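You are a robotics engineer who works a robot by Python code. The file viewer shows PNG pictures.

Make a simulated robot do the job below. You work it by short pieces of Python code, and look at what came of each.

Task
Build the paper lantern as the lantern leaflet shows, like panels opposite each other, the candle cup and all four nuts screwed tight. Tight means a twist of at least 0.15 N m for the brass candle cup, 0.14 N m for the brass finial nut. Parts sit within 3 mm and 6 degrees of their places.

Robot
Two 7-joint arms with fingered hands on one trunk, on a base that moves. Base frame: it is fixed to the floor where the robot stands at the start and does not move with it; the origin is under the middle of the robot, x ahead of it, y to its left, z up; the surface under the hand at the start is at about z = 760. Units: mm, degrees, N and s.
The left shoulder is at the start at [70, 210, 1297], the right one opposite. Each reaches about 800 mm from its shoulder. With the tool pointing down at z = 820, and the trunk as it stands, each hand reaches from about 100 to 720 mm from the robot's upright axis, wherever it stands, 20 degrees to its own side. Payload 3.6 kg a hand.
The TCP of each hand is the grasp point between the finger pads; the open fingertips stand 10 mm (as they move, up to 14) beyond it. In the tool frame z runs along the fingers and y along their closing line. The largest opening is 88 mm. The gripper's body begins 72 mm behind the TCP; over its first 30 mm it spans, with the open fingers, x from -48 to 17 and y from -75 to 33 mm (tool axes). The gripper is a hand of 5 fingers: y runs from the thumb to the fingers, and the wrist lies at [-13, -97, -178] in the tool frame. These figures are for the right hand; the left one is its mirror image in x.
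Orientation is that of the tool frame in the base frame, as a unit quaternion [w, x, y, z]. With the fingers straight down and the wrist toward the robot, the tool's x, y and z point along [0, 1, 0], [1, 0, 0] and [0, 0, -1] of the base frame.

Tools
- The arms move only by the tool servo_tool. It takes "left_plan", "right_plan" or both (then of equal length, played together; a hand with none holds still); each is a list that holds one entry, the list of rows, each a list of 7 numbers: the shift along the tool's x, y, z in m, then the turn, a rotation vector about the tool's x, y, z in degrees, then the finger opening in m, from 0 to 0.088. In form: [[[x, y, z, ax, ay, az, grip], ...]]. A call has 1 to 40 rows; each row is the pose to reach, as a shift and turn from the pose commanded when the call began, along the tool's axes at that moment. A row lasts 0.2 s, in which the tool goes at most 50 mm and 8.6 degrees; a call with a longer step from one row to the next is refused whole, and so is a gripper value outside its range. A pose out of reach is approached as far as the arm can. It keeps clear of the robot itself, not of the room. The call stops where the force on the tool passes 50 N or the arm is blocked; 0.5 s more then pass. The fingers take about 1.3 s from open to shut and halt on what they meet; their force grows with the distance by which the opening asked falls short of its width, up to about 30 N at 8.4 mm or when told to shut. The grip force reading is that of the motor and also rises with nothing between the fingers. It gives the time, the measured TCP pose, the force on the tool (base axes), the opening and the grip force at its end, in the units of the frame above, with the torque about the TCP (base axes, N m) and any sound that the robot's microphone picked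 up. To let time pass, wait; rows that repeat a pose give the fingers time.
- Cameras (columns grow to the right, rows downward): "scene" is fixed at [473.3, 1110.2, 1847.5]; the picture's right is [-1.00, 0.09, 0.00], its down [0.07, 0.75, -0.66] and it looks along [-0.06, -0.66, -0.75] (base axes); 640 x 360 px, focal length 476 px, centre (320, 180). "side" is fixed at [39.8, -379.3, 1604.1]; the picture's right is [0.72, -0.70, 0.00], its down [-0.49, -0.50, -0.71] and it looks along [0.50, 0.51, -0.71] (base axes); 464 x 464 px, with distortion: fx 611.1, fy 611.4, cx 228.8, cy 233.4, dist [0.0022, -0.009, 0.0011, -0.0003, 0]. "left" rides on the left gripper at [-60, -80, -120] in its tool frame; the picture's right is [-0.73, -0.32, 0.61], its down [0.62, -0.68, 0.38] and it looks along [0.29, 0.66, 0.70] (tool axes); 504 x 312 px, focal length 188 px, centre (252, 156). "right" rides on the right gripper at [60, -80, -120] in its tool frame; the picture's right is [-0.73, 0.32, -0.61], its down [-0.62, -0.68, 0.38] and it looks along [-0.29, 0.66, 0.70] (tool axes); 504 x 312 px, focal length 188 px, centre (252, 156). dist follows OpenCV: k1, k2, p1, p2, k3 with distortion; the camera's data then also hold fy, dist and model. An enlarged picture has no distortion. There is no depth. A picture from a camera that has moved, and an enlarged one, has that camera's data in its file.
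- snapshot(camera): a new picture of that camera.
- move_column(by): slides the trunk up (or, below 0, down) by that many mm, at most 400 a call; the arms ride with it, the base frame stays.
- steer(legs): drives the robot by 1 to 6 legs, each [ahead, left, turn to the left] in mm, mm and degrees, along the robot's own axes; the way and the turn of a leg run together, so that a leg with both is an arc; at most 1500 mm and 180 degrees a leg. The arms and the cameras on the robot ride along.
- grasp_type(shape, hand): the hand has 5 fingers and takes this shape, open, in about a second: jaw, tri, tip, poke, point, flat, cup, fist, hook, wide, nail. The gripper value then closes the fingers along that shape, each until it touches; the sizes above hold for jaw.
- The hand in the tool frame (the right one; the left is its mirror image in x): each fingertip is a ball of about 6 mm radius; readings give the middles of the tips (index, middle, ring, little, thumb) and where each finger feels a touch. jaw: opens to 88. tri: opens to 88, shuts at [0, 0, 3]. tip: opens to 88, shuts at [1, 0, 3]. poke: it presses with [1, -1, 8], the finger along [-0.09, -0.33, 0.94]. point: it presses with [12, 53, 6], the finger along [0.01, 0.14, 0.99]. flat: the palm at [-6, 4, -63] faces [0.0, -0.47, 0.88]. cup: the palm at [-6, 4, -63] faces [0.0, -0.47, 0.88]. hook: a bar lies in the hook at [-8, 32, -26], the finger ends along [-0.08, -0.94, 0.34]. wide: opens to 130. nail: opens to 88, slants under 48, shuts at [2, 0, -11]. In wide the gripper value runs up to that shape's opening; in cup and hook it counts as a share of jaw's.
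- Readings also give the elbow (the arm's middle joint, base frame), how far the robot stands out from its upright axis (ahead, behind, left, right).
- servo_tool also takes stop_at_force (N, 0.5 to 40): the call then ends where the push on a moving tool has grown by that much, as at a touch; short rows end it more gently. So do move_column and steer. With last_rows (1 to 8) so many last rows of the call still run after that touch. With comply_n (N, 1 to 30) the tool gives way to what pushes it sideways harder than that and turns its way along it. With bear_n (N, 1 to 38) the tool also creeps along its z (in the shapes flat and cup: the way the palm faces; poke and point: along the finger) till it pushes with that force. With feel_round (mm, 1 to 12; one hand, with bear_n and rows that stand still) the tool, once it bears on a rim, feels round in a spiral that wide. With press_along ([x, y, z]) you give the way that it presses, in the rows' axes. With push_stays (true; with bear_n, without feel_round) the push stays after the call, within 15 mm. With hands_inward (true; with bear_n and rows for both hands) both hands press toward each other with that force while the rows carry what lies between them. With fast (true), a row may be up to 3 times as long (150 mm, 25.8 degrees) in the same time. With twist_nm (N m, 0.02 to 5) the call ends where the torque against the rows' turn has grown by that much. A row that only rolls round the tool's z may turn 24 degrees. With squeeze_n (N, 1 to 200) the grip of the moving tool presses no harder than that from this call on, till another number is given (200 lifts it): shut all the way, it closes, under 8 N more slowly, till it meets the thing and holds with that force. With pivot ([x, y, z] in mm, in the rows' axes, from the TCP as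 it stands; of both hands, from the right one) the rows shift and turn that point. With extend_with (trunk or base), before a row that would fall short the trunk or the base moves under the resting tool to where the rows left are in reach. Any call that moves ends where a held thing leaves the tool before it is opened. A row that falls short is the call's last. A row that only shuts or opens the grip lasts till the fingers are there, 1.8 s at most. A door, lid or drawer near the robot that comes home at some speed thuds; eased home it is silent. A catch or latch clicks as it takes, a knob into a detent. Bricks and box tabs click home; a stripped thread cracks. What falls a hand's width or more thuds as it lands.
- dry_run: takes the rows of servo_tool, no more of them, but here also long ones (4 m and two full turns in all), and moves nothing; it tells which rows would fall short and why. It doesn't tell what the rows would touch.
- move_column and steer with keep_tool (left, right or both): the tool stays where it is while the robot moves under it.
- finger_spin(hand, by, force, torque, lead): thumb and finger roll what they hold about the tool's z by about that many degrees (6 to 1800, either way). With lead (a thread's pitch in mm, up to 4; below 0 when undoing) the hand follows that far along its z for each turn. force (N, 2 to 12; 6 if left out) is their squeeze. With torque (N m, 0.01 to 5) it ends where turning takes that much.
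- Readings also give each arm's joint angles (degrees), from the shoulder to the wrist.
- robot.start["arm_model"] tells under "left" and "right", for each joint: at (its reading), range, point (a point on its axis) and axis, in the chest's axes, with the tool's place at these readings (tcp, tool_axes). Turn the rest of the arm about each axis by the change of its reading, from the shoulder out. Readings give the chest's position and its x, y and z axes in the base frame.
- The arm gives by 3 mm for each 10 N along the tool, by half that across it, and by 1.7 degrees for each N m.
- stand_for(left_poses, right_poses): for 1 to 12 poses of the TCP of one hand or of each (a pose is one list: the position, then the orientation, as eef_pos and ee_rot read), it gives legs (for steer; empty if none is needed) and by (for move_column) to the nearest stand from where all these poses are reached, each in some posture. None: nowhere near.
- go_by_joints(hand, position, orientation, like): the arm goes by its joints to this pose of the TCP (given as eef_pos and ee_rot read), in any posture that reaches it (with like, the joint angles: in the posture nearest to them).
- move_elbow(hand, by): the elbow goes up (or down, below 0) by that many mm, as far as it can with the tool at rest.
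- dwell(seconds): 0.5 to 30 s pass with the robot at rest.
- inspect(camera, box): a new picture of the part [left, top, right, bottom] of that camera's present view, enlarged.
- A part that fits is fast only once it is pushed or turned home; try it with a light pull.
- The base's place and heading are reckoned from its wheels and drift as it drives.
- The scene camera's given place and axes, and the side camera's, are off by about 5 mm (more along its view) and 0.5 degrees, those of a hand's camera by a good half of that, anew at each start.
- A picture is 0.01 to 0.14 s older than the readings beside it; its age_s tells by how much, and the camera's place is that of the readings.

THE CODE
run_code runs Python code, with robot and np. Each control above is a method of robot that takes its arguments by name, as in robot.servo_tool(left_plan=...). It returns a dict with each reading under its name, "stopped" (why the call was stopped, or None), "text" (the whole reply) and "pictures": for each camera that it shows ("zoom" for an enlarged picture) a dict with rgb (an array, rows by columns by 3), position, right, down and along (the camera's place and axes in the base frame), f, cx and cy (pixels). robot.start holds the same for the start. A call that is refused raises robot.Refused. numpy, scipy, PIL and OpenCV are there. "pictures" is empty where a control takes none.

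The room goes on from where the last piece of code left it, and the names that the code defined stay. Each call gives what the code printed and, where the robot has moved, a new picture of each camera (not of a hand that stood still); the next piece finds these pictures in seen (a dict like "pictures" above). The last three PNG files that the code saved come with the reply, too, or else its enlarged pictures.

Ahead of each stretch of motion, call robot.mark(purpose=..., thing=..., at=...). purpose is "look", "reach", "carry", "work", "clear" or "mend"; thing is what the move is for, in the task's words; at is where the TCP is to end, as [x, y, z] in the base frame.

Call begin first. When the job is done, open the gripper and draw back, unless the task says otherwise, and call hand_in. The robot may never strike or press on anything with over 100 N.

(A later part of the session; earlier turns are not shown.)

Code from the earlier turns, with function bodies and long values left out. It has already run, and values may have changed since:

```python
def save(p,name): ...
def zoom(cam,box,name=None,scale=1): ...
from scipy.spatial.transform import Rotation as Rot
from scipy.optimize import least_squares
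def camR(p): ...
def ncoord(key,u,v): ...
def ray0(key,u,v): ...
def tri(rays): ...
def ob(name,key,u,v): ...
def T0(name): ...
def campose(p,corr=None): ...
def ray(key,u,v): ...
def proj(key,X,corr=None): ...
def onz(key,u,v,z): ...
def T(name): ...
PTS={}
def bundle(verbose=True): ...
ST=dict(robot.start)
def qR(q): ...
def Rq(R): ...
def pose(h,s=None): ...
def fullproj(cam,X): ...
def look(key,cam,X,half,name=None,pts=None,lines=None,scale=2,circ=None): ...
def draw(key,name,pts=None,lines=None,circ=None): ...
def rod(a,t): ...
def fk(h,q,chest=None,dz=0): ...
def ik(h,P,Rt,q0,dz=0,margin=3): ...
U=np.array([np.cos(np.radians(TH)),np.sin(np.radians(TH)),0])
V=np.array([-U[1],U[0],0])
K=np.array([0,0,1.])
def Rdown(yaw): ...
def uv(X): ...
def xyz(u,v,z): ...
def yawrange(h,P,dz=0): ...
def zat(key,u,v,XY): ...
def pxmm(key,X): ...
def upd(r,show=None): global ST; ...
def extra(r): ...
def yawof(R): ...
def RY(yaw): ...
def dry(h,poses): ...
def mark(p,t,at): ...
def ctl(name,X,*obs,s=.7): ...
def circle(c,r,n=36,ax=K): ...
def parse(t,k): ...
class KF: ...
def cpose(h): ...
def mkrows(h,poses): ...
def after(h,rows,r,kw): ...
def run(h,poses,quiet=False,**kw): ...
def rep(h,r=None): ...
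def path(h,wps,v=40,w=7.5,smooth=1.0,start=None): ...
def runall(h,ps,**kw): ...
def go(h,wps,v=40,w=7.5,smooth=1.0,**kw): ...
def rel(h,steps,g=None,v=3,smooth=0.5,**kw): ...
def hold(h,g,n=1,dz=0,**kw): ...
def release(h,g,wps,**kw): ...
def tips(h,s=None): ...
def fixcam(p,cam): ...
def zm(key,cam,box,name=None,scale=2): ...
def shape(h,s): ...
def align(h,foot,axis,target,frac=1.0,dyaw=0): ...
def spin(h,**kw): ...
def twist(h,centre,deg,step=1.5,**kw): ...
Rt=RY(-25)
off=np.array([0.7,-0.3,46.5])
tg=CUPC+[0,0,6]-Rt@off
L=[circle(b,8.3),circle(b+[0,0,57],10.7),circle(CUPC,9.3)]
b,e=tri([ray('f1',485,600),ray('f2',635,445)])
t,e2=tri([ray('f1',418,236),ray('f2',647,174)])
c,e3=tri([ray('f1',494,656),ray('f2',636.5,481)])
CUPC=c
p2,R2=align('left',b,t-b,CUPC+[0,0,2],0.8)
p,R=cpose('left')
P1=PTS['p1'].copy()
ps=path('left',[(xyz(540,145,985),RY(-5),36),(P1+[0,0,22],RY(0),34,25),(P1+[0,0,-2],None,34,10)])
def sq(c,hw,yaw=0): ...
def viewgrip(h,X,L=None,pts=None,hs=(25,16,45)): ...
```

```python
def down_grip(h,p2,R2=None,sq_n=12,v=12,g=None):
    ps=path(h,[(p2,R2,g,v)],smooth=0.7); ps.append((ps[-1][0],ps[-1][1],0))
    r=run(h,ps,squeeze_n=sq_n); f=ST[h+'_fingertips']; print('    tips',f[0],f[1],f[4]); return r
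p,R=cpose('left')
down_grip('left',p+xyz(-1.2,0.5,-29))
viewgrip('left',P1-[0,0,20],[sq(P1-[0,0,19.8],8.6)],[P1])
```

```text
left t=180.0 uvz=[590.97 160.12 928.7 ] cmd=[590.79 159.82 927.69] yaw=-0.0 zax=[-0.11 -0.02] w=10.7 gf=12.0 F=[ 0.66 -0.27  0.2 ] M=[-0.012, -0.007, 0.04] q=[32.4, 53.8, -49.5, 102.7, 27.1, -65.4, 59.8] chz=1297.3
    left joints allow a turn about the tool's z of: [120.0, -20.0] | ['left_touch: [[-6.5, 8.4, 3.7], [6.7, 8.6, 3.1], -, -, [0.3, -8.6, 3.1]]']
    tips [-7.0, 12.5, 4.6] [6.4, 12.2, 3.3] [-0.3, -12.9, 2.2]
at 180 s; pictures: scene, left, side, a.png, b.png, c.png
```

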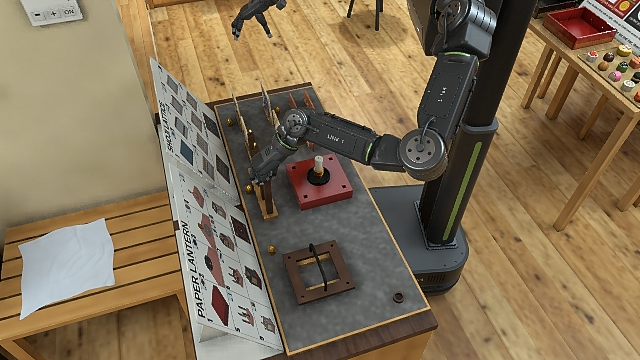

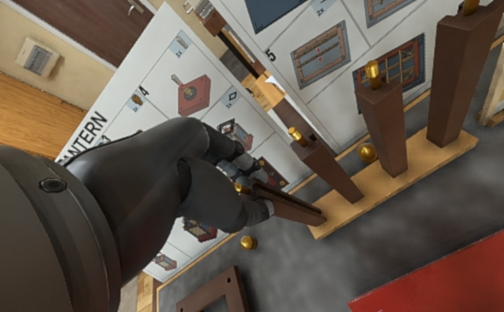

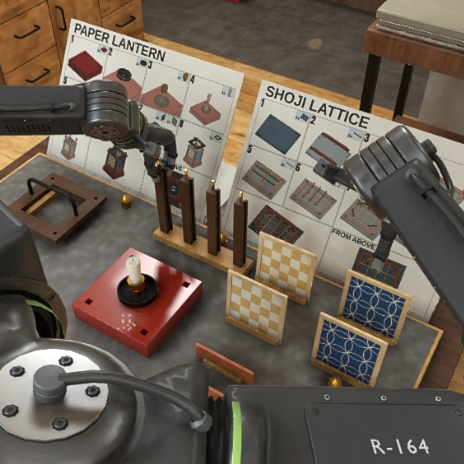

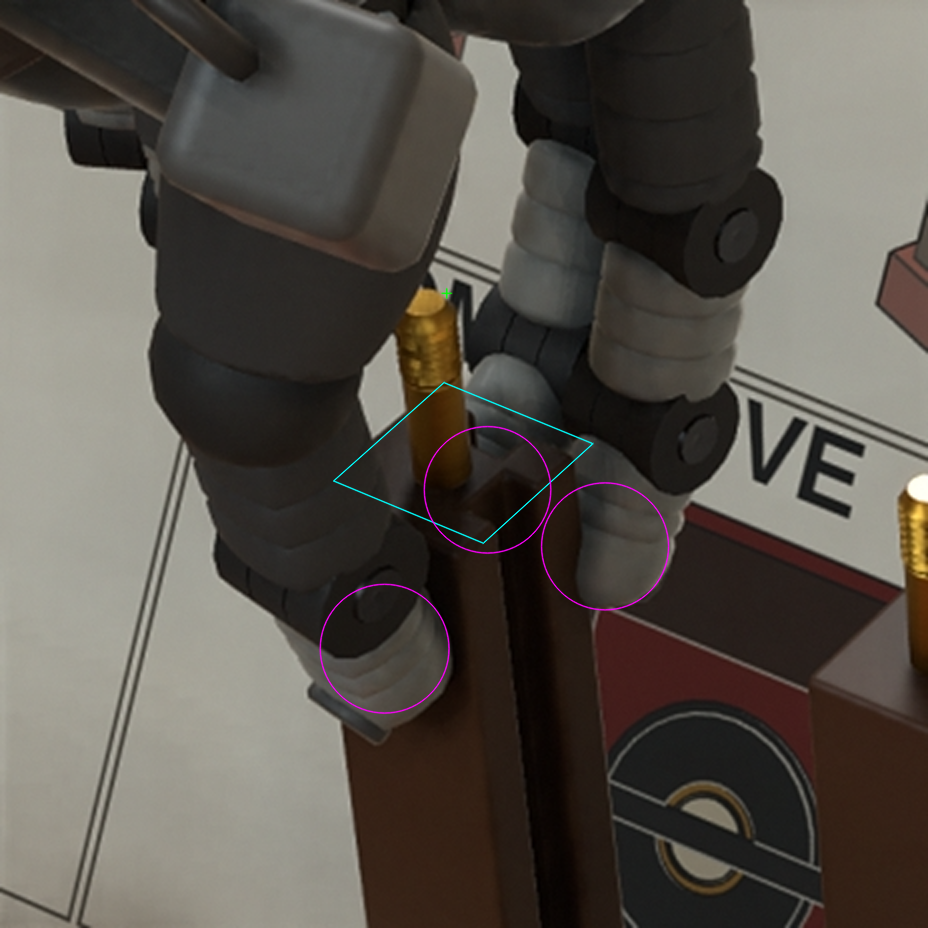

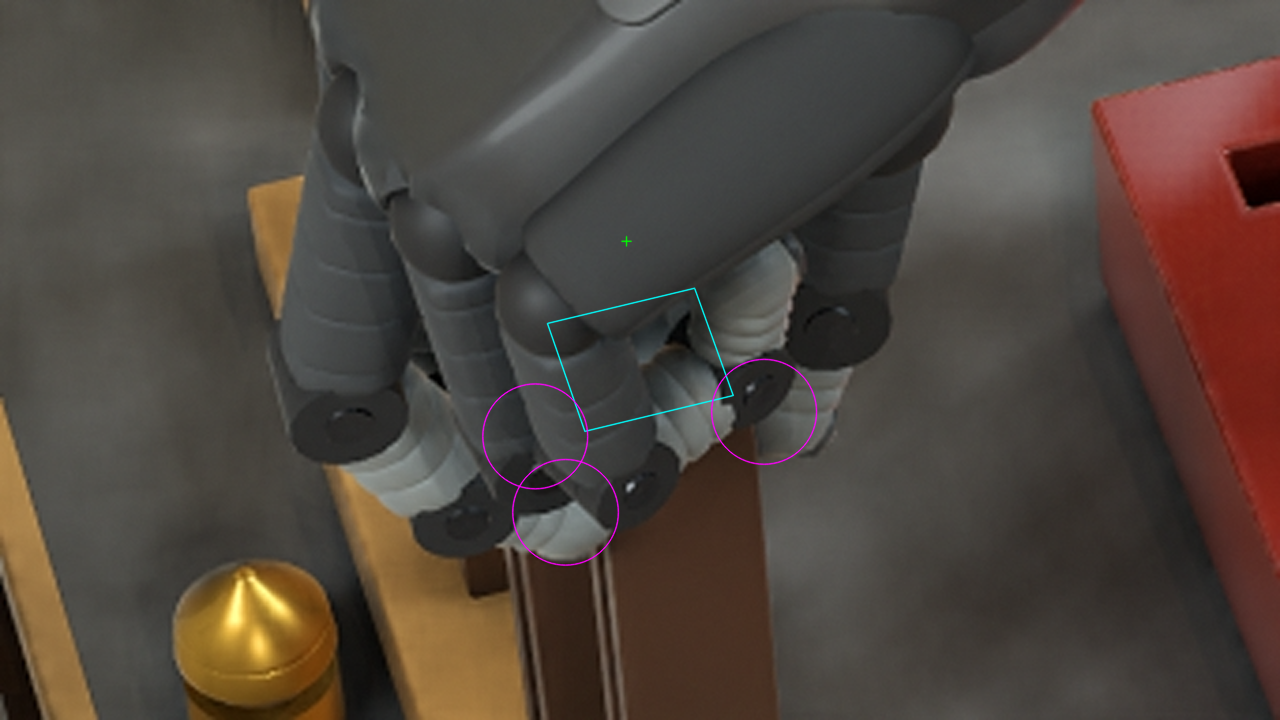

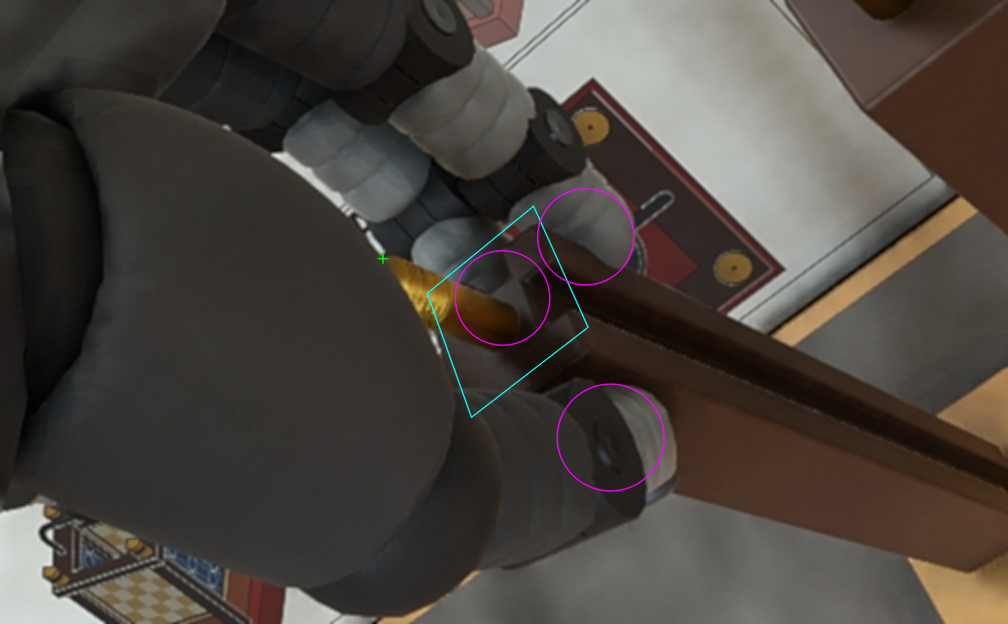

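```python
HOLE={}
for n,(a,b) in {'FL':((426,152.5),(457,557)),'FR':((783,327.5),(314.5,213)),'NR':((507,641),(757.5,104.5)),'NL':((138.5,440),(918,437.5))}.items():
    s_=onz('s_base2',*a,811.6); c_=onz('c_base',*b,811.6)+xyz(0.3,0.3,0); HOLE[n]=(s_+c_)/2; print(n,uv(s_),uv(c_))
p,R=cpose('left'); SH=p[2]-791.0
tg=HOLE['FL']+[0,0,SH+25]
mark('carry','post',HOLE['FL']+[0,0,SH])
ps=path('left',[(p+[0,0,25],None,0,8),(p+[0,0,58],None,0,20),(tg+[0,0,10],RY(-90),0),(tg,None,0,10)],w=8);dry('left',ps)
runall('left',ps)
def postlines(sh,ax=K,yaw=0):
    top=sh+ax*147.7; a=sq(sh,8.6,yaw);b=sq(top,8.6,yaw); return [a,b]+[[x,y] for x,y in zip(a[:4],b[:4])]
p,R=cpose('left'); sh=p+R[:,2]*SH
L=postlines(sh)+[sq(HOLE['FL'],5.2)]
look('f1','side',HOLE['FL']+[0,0,18],22,'a.png',lines=L);look('f2','scene',HOLE['FL']+[0,0,18],14,'b.png',lines=L);look('f4','side',HOLE['FL']+[0,0,100],60,'c.png',lines=L)
```

```text
FL [484.65 154.54 811.6 ] [484.68 155.   811.6 ]
FR [484.76  39.17 811.6 ] [484.82  39.71 811.6 ]
NR [369.49  39.34 811.6 ] [368.86  38.95 811.6 ]
NL [369.7  154.58 811.6 ] [369.48 154.42 811.6 ]
dry 20 : every row is in reach | left fingertips at the last pose, as now bent (base frame): [[429.0, 253.0, 969.0], [443.0, 255.0, 970.0], [452.0, 277.0, 1022.0], [461.0, 280.0, 1027.0], [430.0, 279.0, 970.0]]
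left t=184.5 uvz=[484.32 153.76 973.2 ] cmd=[484.6  154.48 973.3 ] yaw=-90.0 zax=[-0.04  0.04] w=11.3 gf=11.7 F=[ 0.   -0.41 -0.2 ] M=[0.017, 0.027, 0.03] q=[35.6, 69.2, -51.0, 105.5, 100.1, -57.9, -55.7] chz=1297.6
    left joints allow a turn about the tool's z of: [140.0, -90.0] | ['left_touch: [[-7.1, 7.9, 4.1], [7.0, 8.8, 3.7], -, -, [-0.1, -9.9, 2.9]]']
at 184 s; pictures: scene, left, side, a.png, b.png, c.png
```

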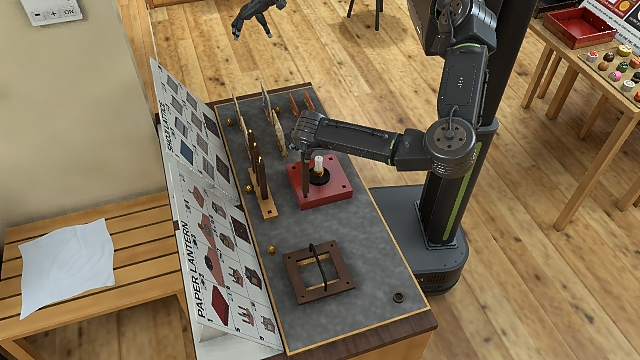

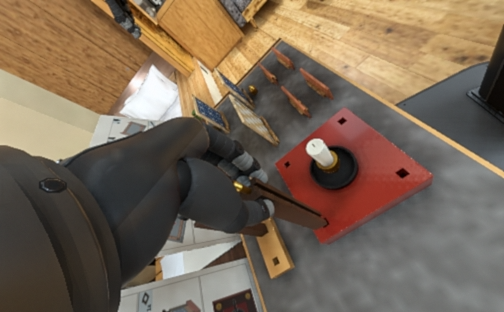

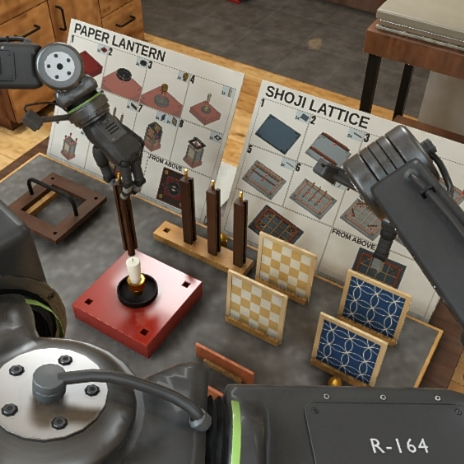

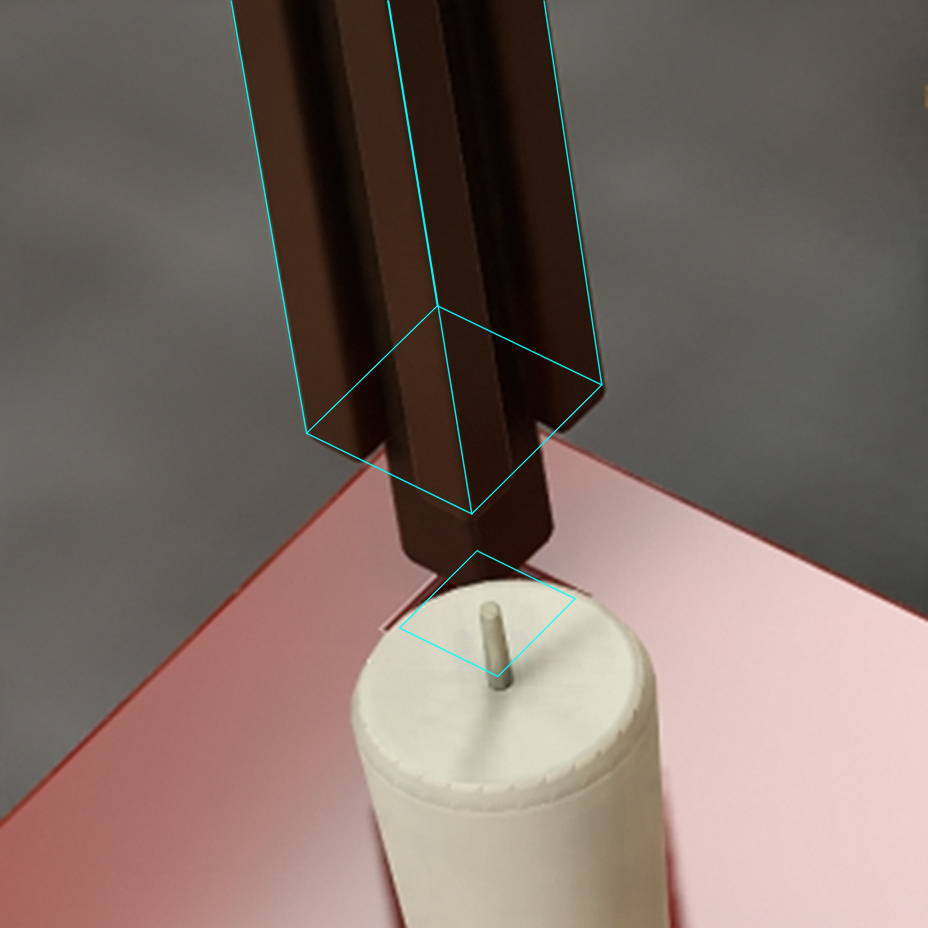

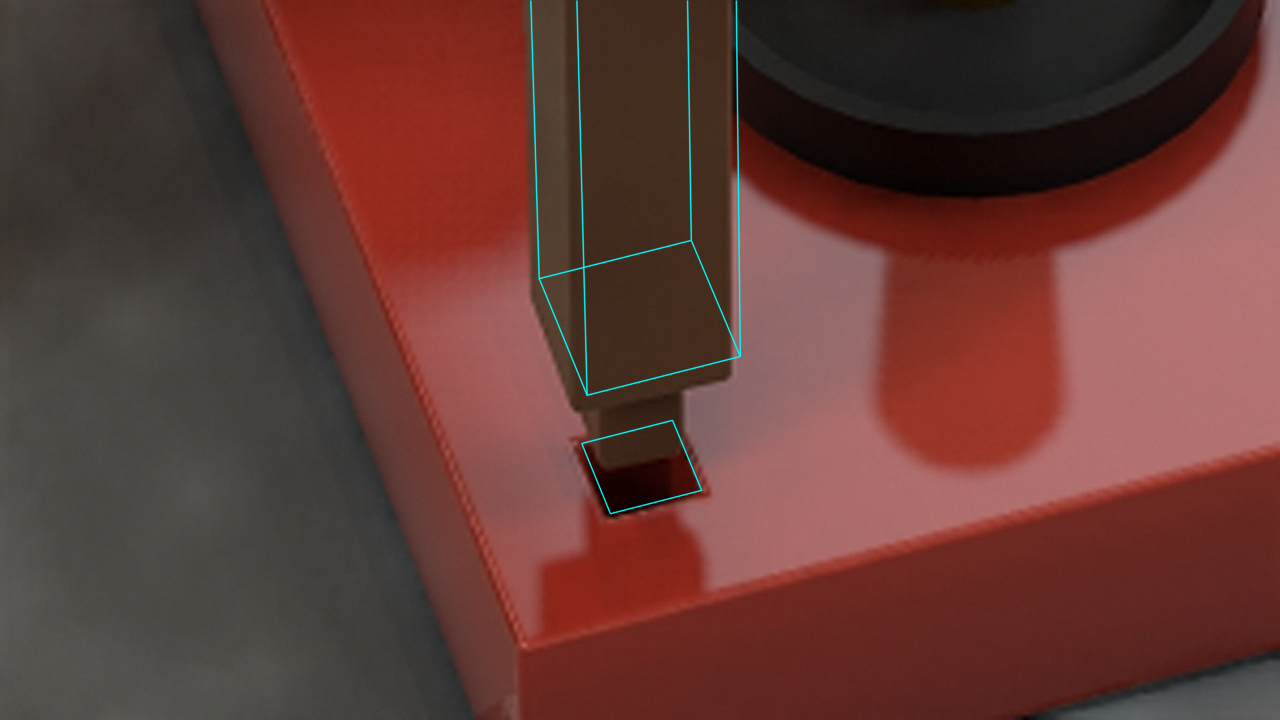

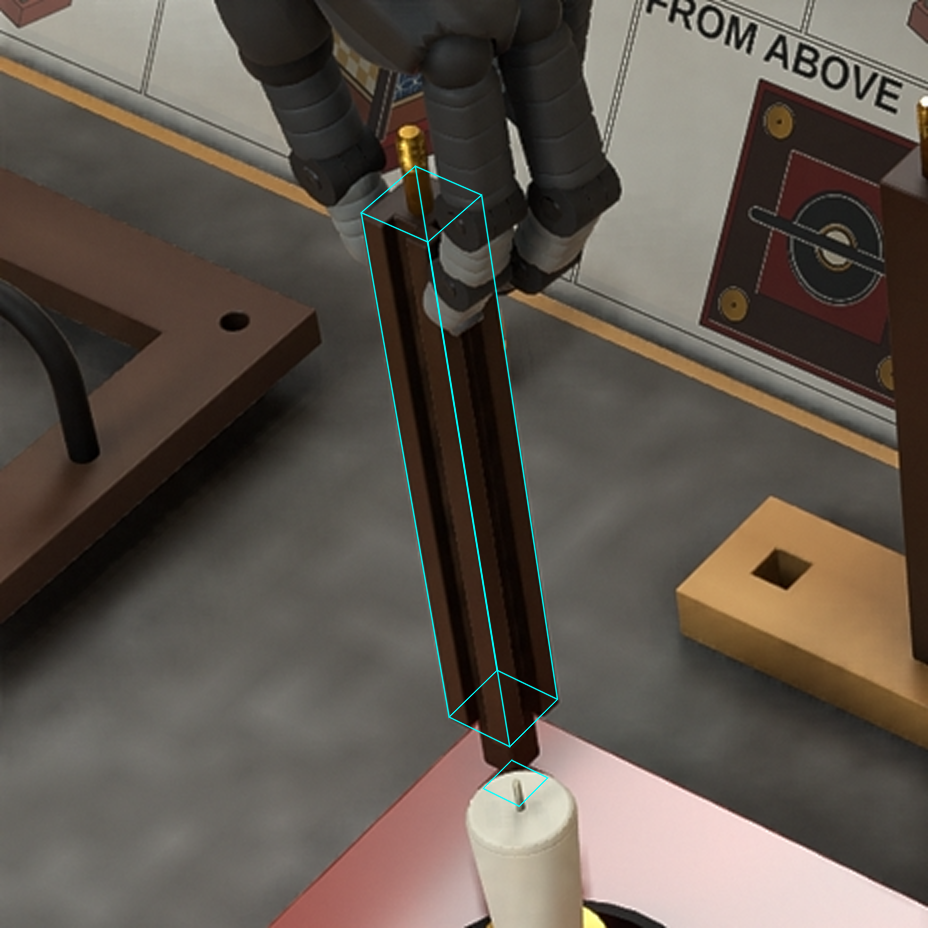

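```python
B=np.c_[U,V,K]
def fit(obs,c0,yaw0=0,tiltsd=3):
    "obs: (key,(u,v),model point in table axes). Returns origin and rotation vector (deg, table axes)"
    def res(x):
        R=B@Rot.from_rotvec(np.radians([x[3],x[4],0])).as_matrix()@rod(K,np.radians(x[5])); out=[]
        for k,q,m in obs:
            X=x[:3]+R@np.array(m,float); out+=list((proj(k,X)[0]-q)*pxmm(k,X)/0.3)
        return np.r_[out,x[3:5]/tiltsd,(x[5]-yaw0)/10]
    s=least_squares(res,np.r_[c0,0,0,yaw0]); x=s.x; R=B@Rot.from_rotvec(np.radians([x[3],x[4],0])).as_matrix()
    print('fit',uv(x[:3]),'axis lean',np.degrees(uv(R[:,2])[:2]),'yaw %.1f'%x[5],'res',np.round(np.linalg.norm(s.fun[:-3].reshape(-1,2),axis=1)*.3,1))
    return x[:3],R[:,2],x[5]
w=8.6
c,ax,yw=fit([('f1',(307,437),(-w,w,0)),('f1',(605,390),(w,-w,0)),('f1',(472,520),(-w,-w,0)),('f2',(532,298),(w,-w,0)),('f2',(574,411),(w,w,0)),('f2',(731,376),(-w,w,0)),('f4',(410,131),(0,0,167.5))],sh)
print(uv(HOLE['FL']))
for q,m in [((403,552),(-4.5,4.5)),((553,531),(4.5,-4.5))]: print(zat('f1',*q,c+xyz(*m,0))[2]-c[2])
print(uv(onz('f1',383,629,811.6))-uv(HOLE['FL']),uv(onz('f1',592,596,811.6))-uv(HOLE['FL']),np.linalg.norm(onz('f1',403,552,c[2]-16)-onz('f1',553,531,c[2]-16))/2**.5)
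```

```text
fit [485.64 155.33 834.72] axis lean [-0.07  0.03] yaw -1.3 res [0.3 0.1 0.2 0.3 0.4 0.1 0. ]
[484.67 154.77 811.6 ]
-15.269667039062597
-15.722626071078935
[-6.03  6.3   0.  ] [ 6.2  -6.21  0.  ] 8.824217466317014
at 184 s; pictures: none, as the robot has not moved
```

```python
def insert_post(h,c,ax,yw,hole,f=6):
    p2,R2=align(h,c,ax,hole+[0,0,18],1.0,-yw*0.8)
    r=go(h,[(p2,R2,0,3),(p2-[0,0,6],None,0,2),(p2-[0,0,21],None,0,3)],smooth=0.5,stop_at_force=f)
    print('seated z would be',p2[2]-18)
    return r
insert_post('left',c,ax,yw,HOLE['FL'])
L=postlines(HOLE['FL'])
look('f2','scene',HOLE['FL']+[0,0,18],14,'b.png',lines=L);look('f4','side',HOLE['FL']+[0,0,100],60,'c.png',lines=L)
```

```text
left t=187.0 uvz=[484.64 151.72 947.3 ] cmd=[483.93 153.59 947.06] yaw=-89.0 zax=[-0.11  0.08] w=11.5 gf=12.3 F=[-0.34 -0.12  3.9 ] M=[0.036, 0.022, 0.01] q=[33.7, 67.5, -51.9, 103.5, 98.4, -55.2, -56.3] chz=1297.8
    left joints allow a turn about the tool's z of: [140.0, -90.0] | ['left_touch: [[-7.8, 8.1, 4.0], [7.7, 8.2, 3.1], -, -, [-0.3, -9.8, 2.7]]']
seated z would be 950.1838035124274
at 187 s; pictures: scene, left, side, b.png, c.png
```

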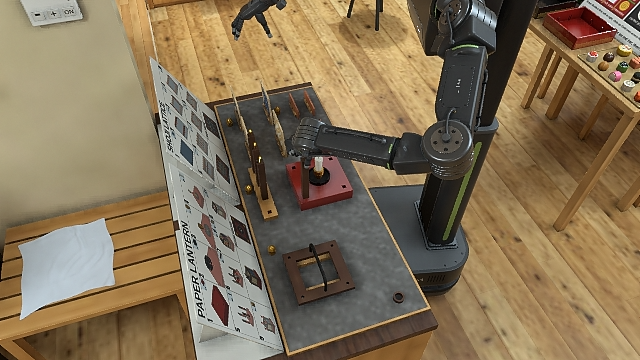

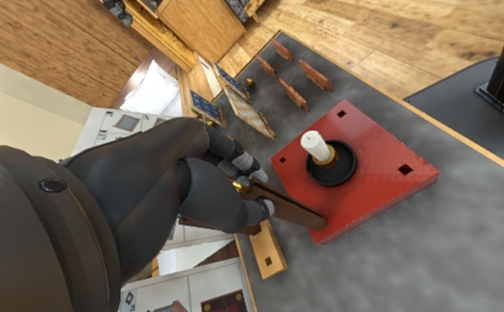

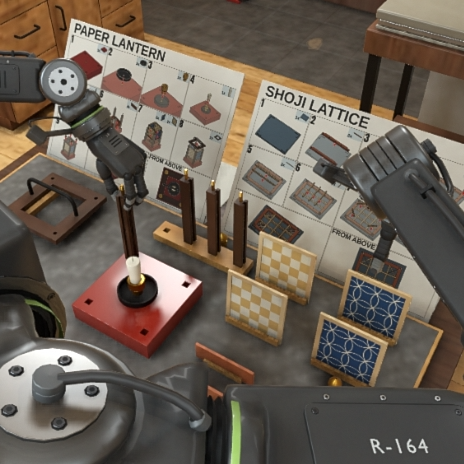

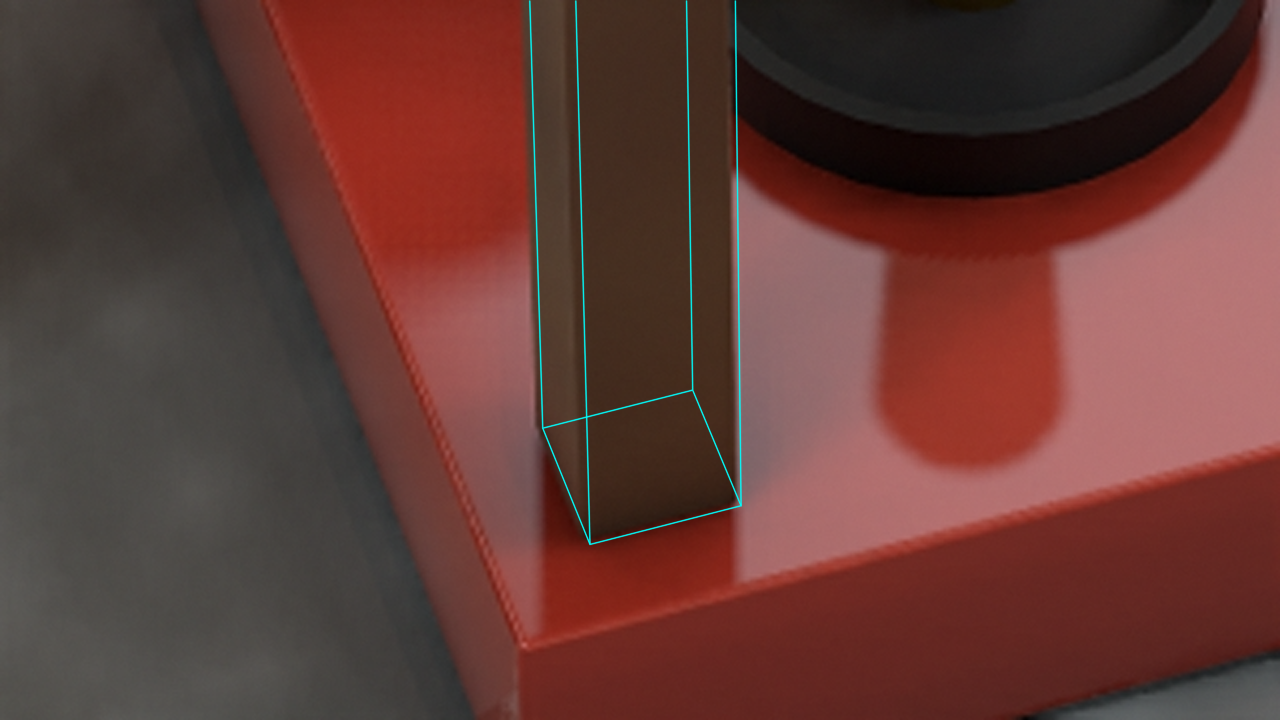

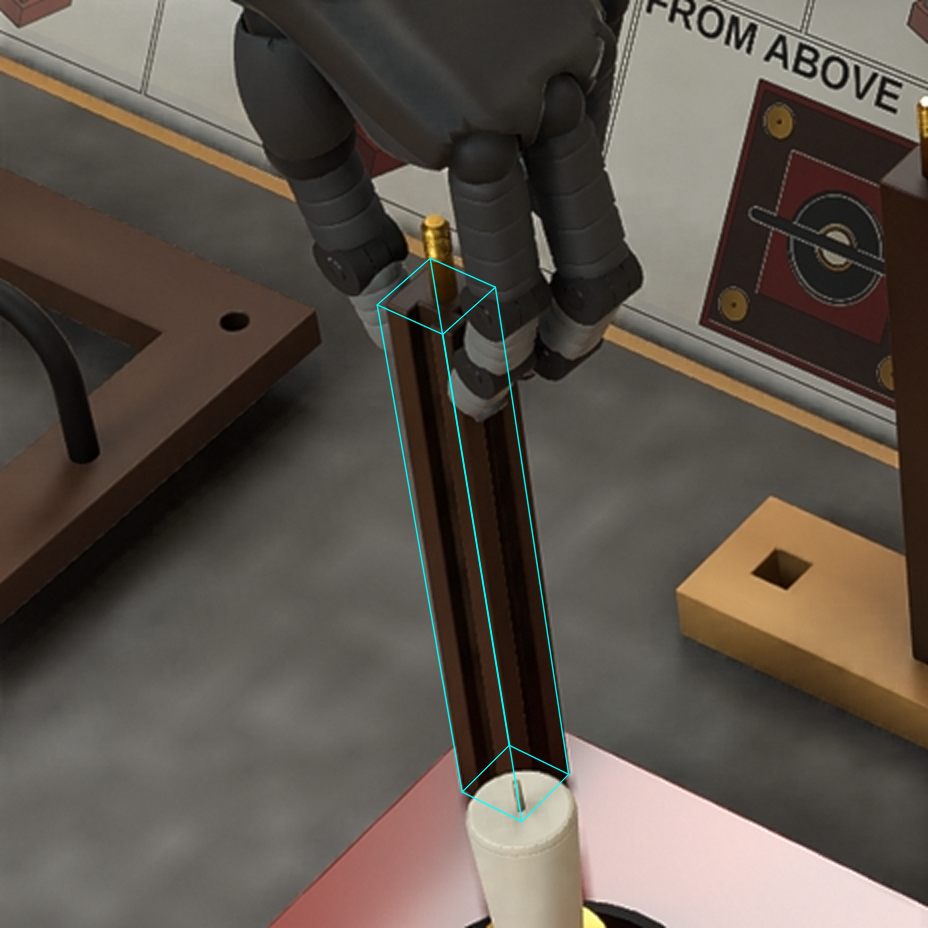

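```python
p,R=cpose('left')
mark('clear','post',p+[0,0,50])
runall('left',release('left',32,[(p+[0,0,52],None,32,20)]))
P2=PTS['p2'].copy()
mark('reach','post',P2-[0,0,32])
ps=path('left',[(P2+[0,0,30],RY(-90),31,35),(P2+[0,0,-2],None,31,12)])
g=P2-[0,0,31];SHp=SH
dry('left',ps+path('left',[(g,None,None),(g+[0,0,60],None,None),(xyz(520,215,987),None,None),(xyz(420,215,985),None,None),(HOLE['NL']+[0,0,SH+25],None,None),(HOLE['NL']+[0,0,SH],None,None)],start=ps[-1]))
runall('left',ps)
viewgrip('left',P2-[0,0,10],[sq(P2-[0,0,19.8],8.6)],[P2])
```

```text
left t=190.1 uvz=[485.31 154.85 999.3 ] cmd=[484.25 153.88 999.12] yaw=-89.1 zax=[-0.14  0.08] w=31.4 gf=0.0 F=[ 0.36  0.22 -0.5 ] M=[0.015, 0.017, 0.06] q=[37.0, 70.7, -49.1, 108.0, 100.5, -59.7, -52.0] chz=1297.6
    left joints allow a turn about the tool's z of: [110.0, -90.0] | []
dry 22 : every row is in reach | left fingertips at the last pose, as now bent (base frame): [[320.0, 215.0, 945.0], [333.0, 219.0, 945.0], [340.0, 249.0, 995.0], [349.0, 252.0, 1000.0], [316.0, 261.0, 945.0]]
left t=192.4 uvz=[591.49 103.95 956.5 ] cmd=[591.29 104.84 956.43] yaw=-90.1 zax=[0.02 0.02] w=30.4 gf=0.0 F=[-0.17  0.56 -0.7 ] M=[0.024, 0.015, -0.02] q=[48.1, 46.2, -51.4, 75.7, 94.1, -68.8, -62.8] chz=1296.3
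    left joints allow a turn about the tool's z of: [30.0, -100.0] | []
at 192 s; pictures: scene, left, side, a.png, b.png, c.png
```

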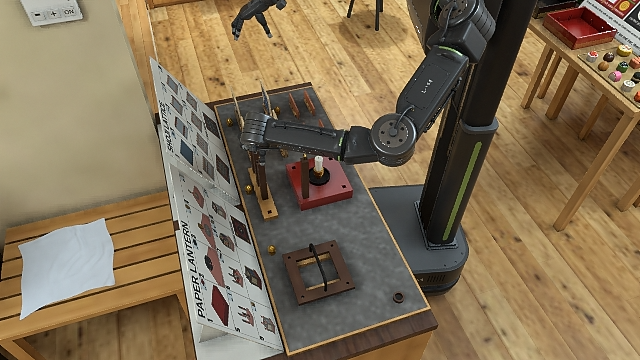

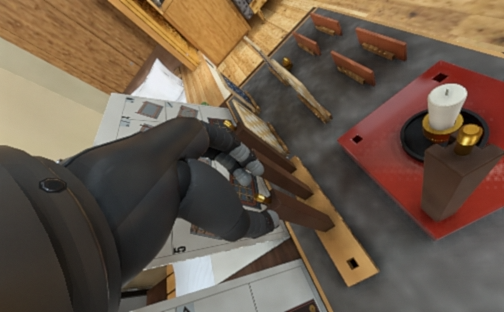

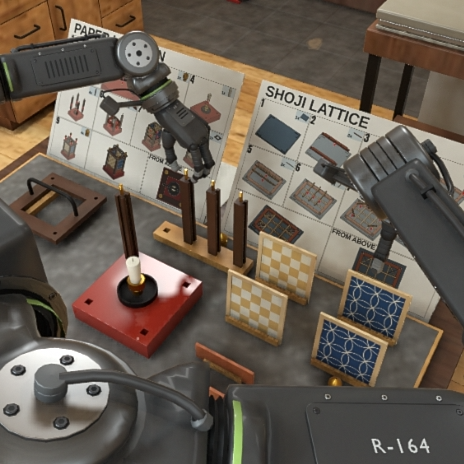

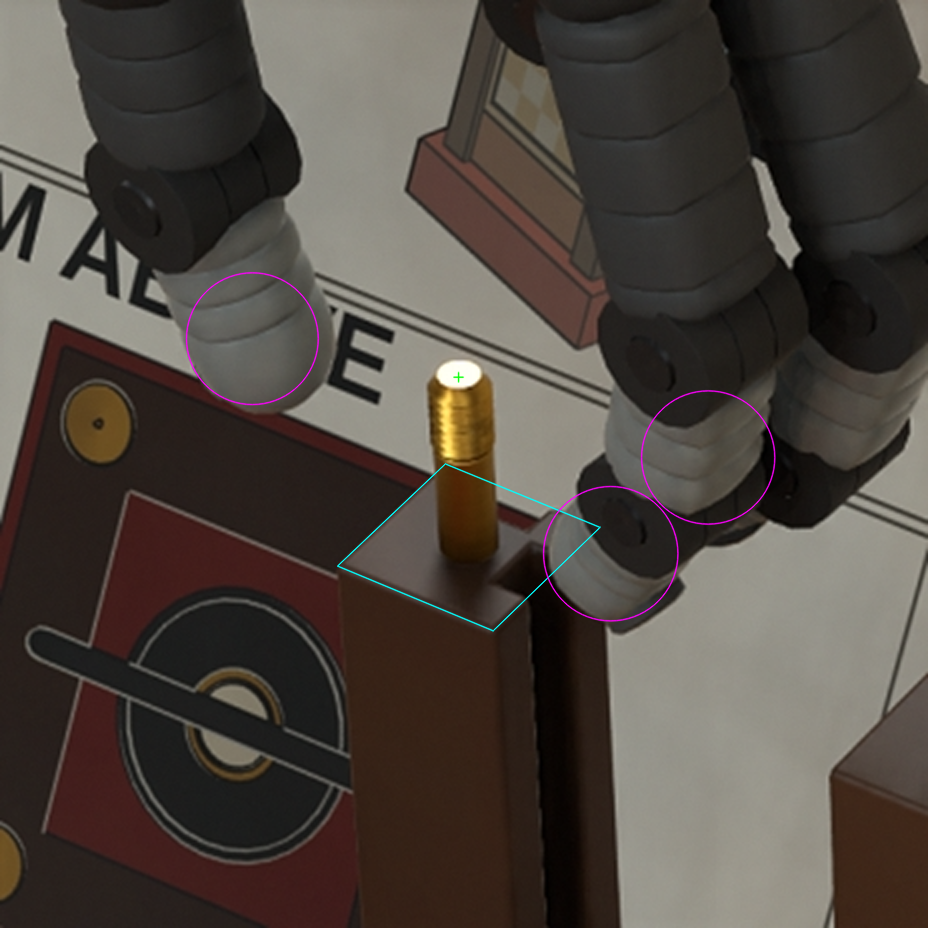

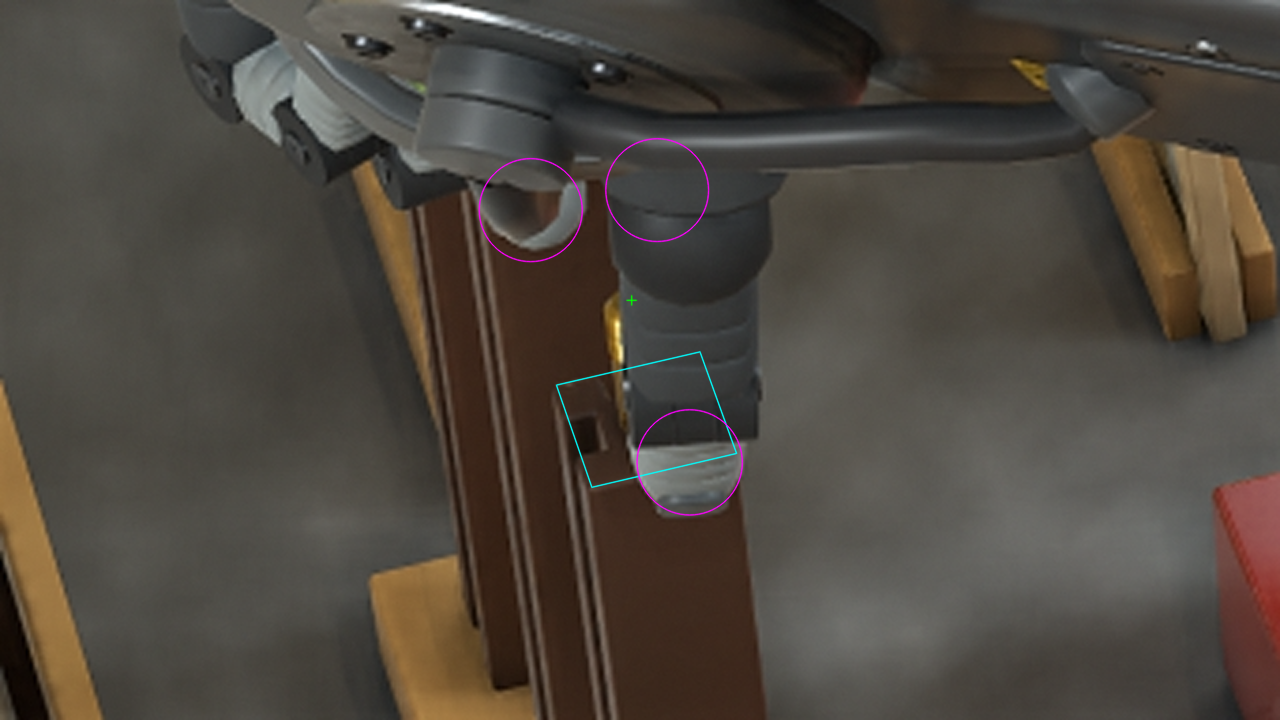

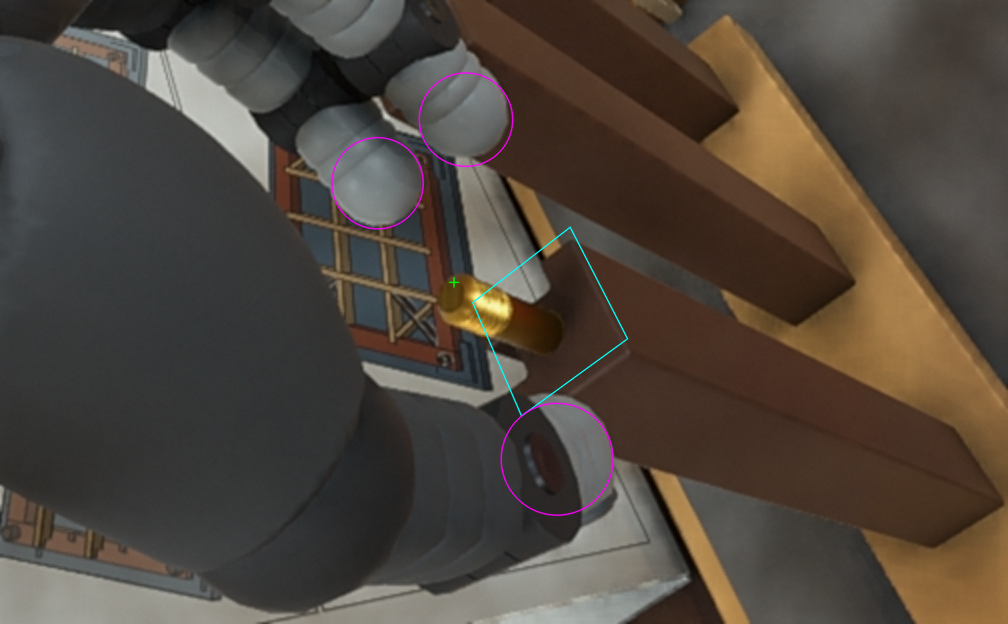

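```python
p,R=cpose('left')
r=down_grip('left',p+xyz(0,1.2,-29))
p,R=cpose('left'); SH=p[2]-789.2
if 8<ST['left_width']<15:
    mark('carry','post',HOLE['NL']+[0,0,SH])
    tg=HOLE['NL']+[0,0,SH+23]
    go('left',[(p+[0,0,25],None,0,8),(p+[0,0,60],None,0,20),(xyz(545,200,992),None,0),(xyz(430,205,990),None,0),(tg+[0,0,10],RY(-90),0,30),(tg,None,0,10)])
def viewpost(h,n):
    p,R=cpose(h); sh=p+R[:,2]*SH
    L=postlines(sh)+[sq(HOLE[n],6.1)]
    look('f1','side',HOLE[n]+[0,0,18],22,'a.png',lines=L);look('f2','scene',HOLE[n]+[0,0,18],14,'b.png',lines=L);look('f4','side',HOLE[n]+[0,0,100],60,'c.png',lines=L); return sh
sh=viewpost('left','NL')
```

```text
left t=195.0 uvz=[592.58 105.43 927.4 ] cmd=[591.56 105.91 927.45] yaw=-90.1 zax=[0.06 0.02] w=14.8 gf=11.5 F=[ 0.22  0.05 -0.5 ] M=[-0.027, 0.017, 0.01] q=[47.2, 45.0, -53.6, 72.0, 95.2, -65.9, -66.5] chz=1296.8
    left joints allow a turn about the tool's z of: [30.0, -100.0] | ['left_touch: [[-4.7, 9.1, 2.5], [7.3, 8.5, 2.9], -, -, [0.2, -9.1, 2.0]]']
    tips [-7.9, 12.0, 3.0] [7.8, 12.3, 3.0] [-0.4, -13.3, 1.9]
left t=199.0 uvz=[369.91 154.36 973.1 ] cmd=[369.68 154.46 972.91] yaw=-90.0 zax=[ 0.01 -0.03] w=10.5 gf=11.8 F=[ 0.22 -0.78 -0.1 ] M=[-0.01, 0.002, 0.04] q=[19.9, 85.5, -49.9, 129.9, 93.6, -40.3, -45.7] chz=1295.6
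    left joints allow a turn about the tool's z of: [190.0, -20.0] | ['left_touch: [[-3.7, 6.8, 2.0], [5.8, 10.0, 4.3], -, -, [0.7, -7.1, 2.5]]']
at 199 s; pictures: scene, left, side, a.png, b.png, c.png
```

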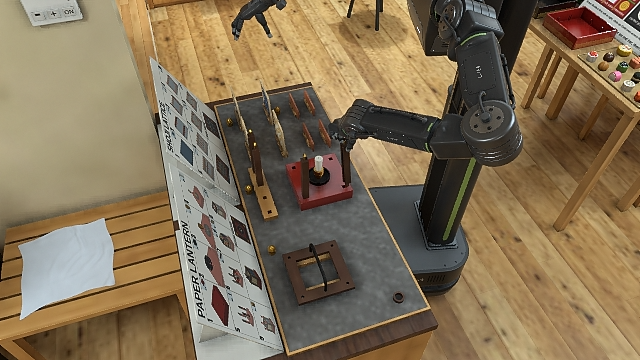

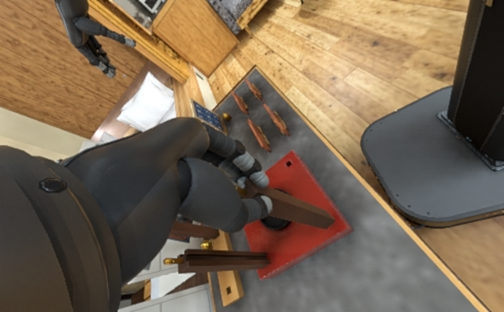

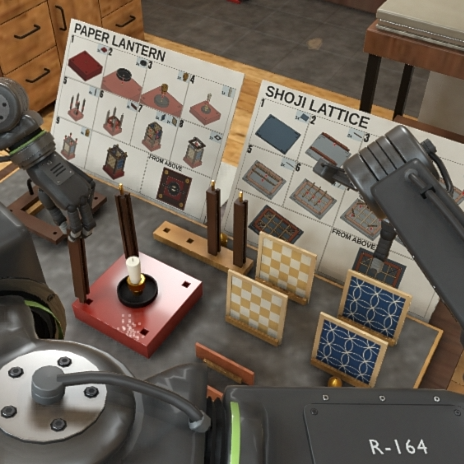

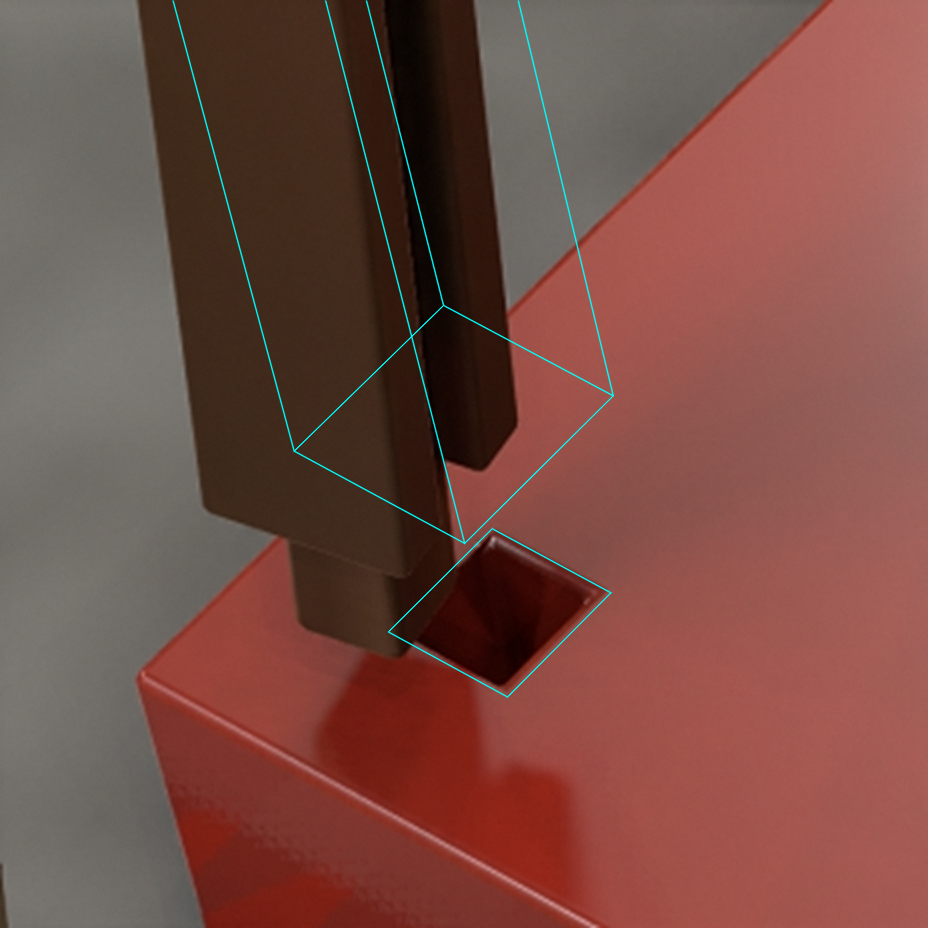

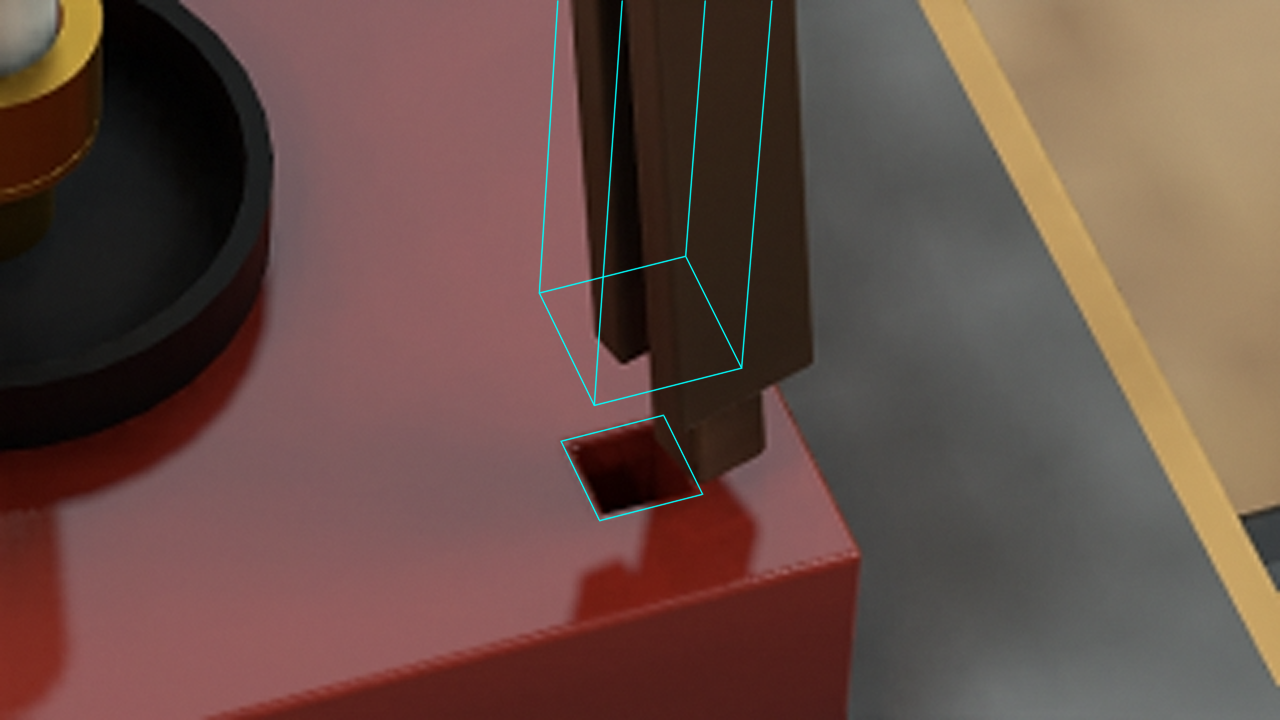

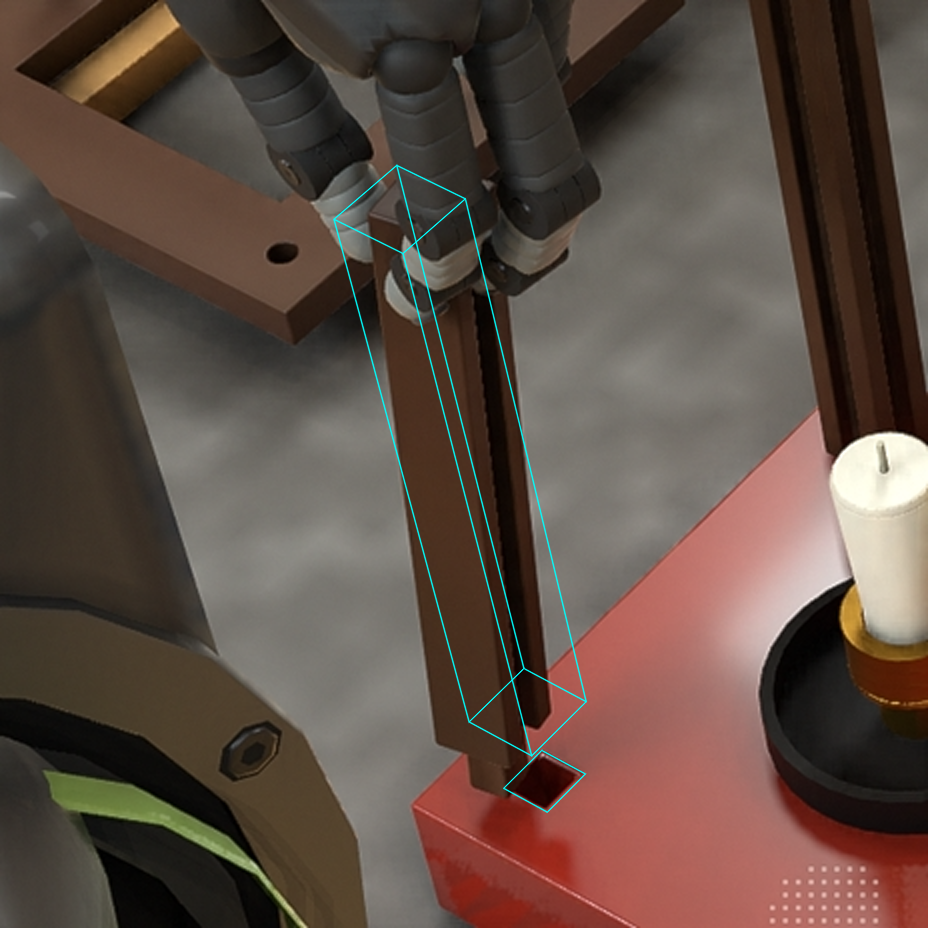

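```python
obs=[('f1',(204,510),(-w,w,0)),('f1',(406,580),(-w,-w,0)),('f1',(518,424),(w,-w,0)),('f2',(594,336),(w,-w,0)),('f2',(813,361),(-w,w,0)),('f4',(369,215),(-w,w,147.7))]
c,ax,yw=fit(obs,sh,tiltsd=10)
def postlines2(c,ax,yw):
    D=Rot.from_rotvec(np.cross(K,ax)).as_matrix()@B@rod(K,np.radians(yw))
    f=lambda hw,z:[c+D@np.array([a*hw,b*hw,z]) for a,b in[(1,1),(1,-1),(-1,-1),(-1,1),(1,1)]]
    a=f(8.6,0);b=f(8.6,147.7);return [a,b,f(4.5,-15.5),[c+D@np.array([0,0,147.7]),c+D@np.array([0,0,167.5])]]+[[x,y] for x,y in zip(a[:4],b[:4])]
L=postlines2(c,ax,yw)
look('f5','scene',c+[0,0,60],30,'a.png',lines=L);look('f6','left',c+[0,0,100],50,'b.png',lines=L);draw('f4','c.png',lines=L)
```

```text
fit [363.42 158.22 833.47] axis lean [ 4.92 -2.32] yaw 12.3 res [0.2 0.3 0.1 0.4 0.3 0. ]
at 199 s; pictures: a.png, b.png, c.png
```

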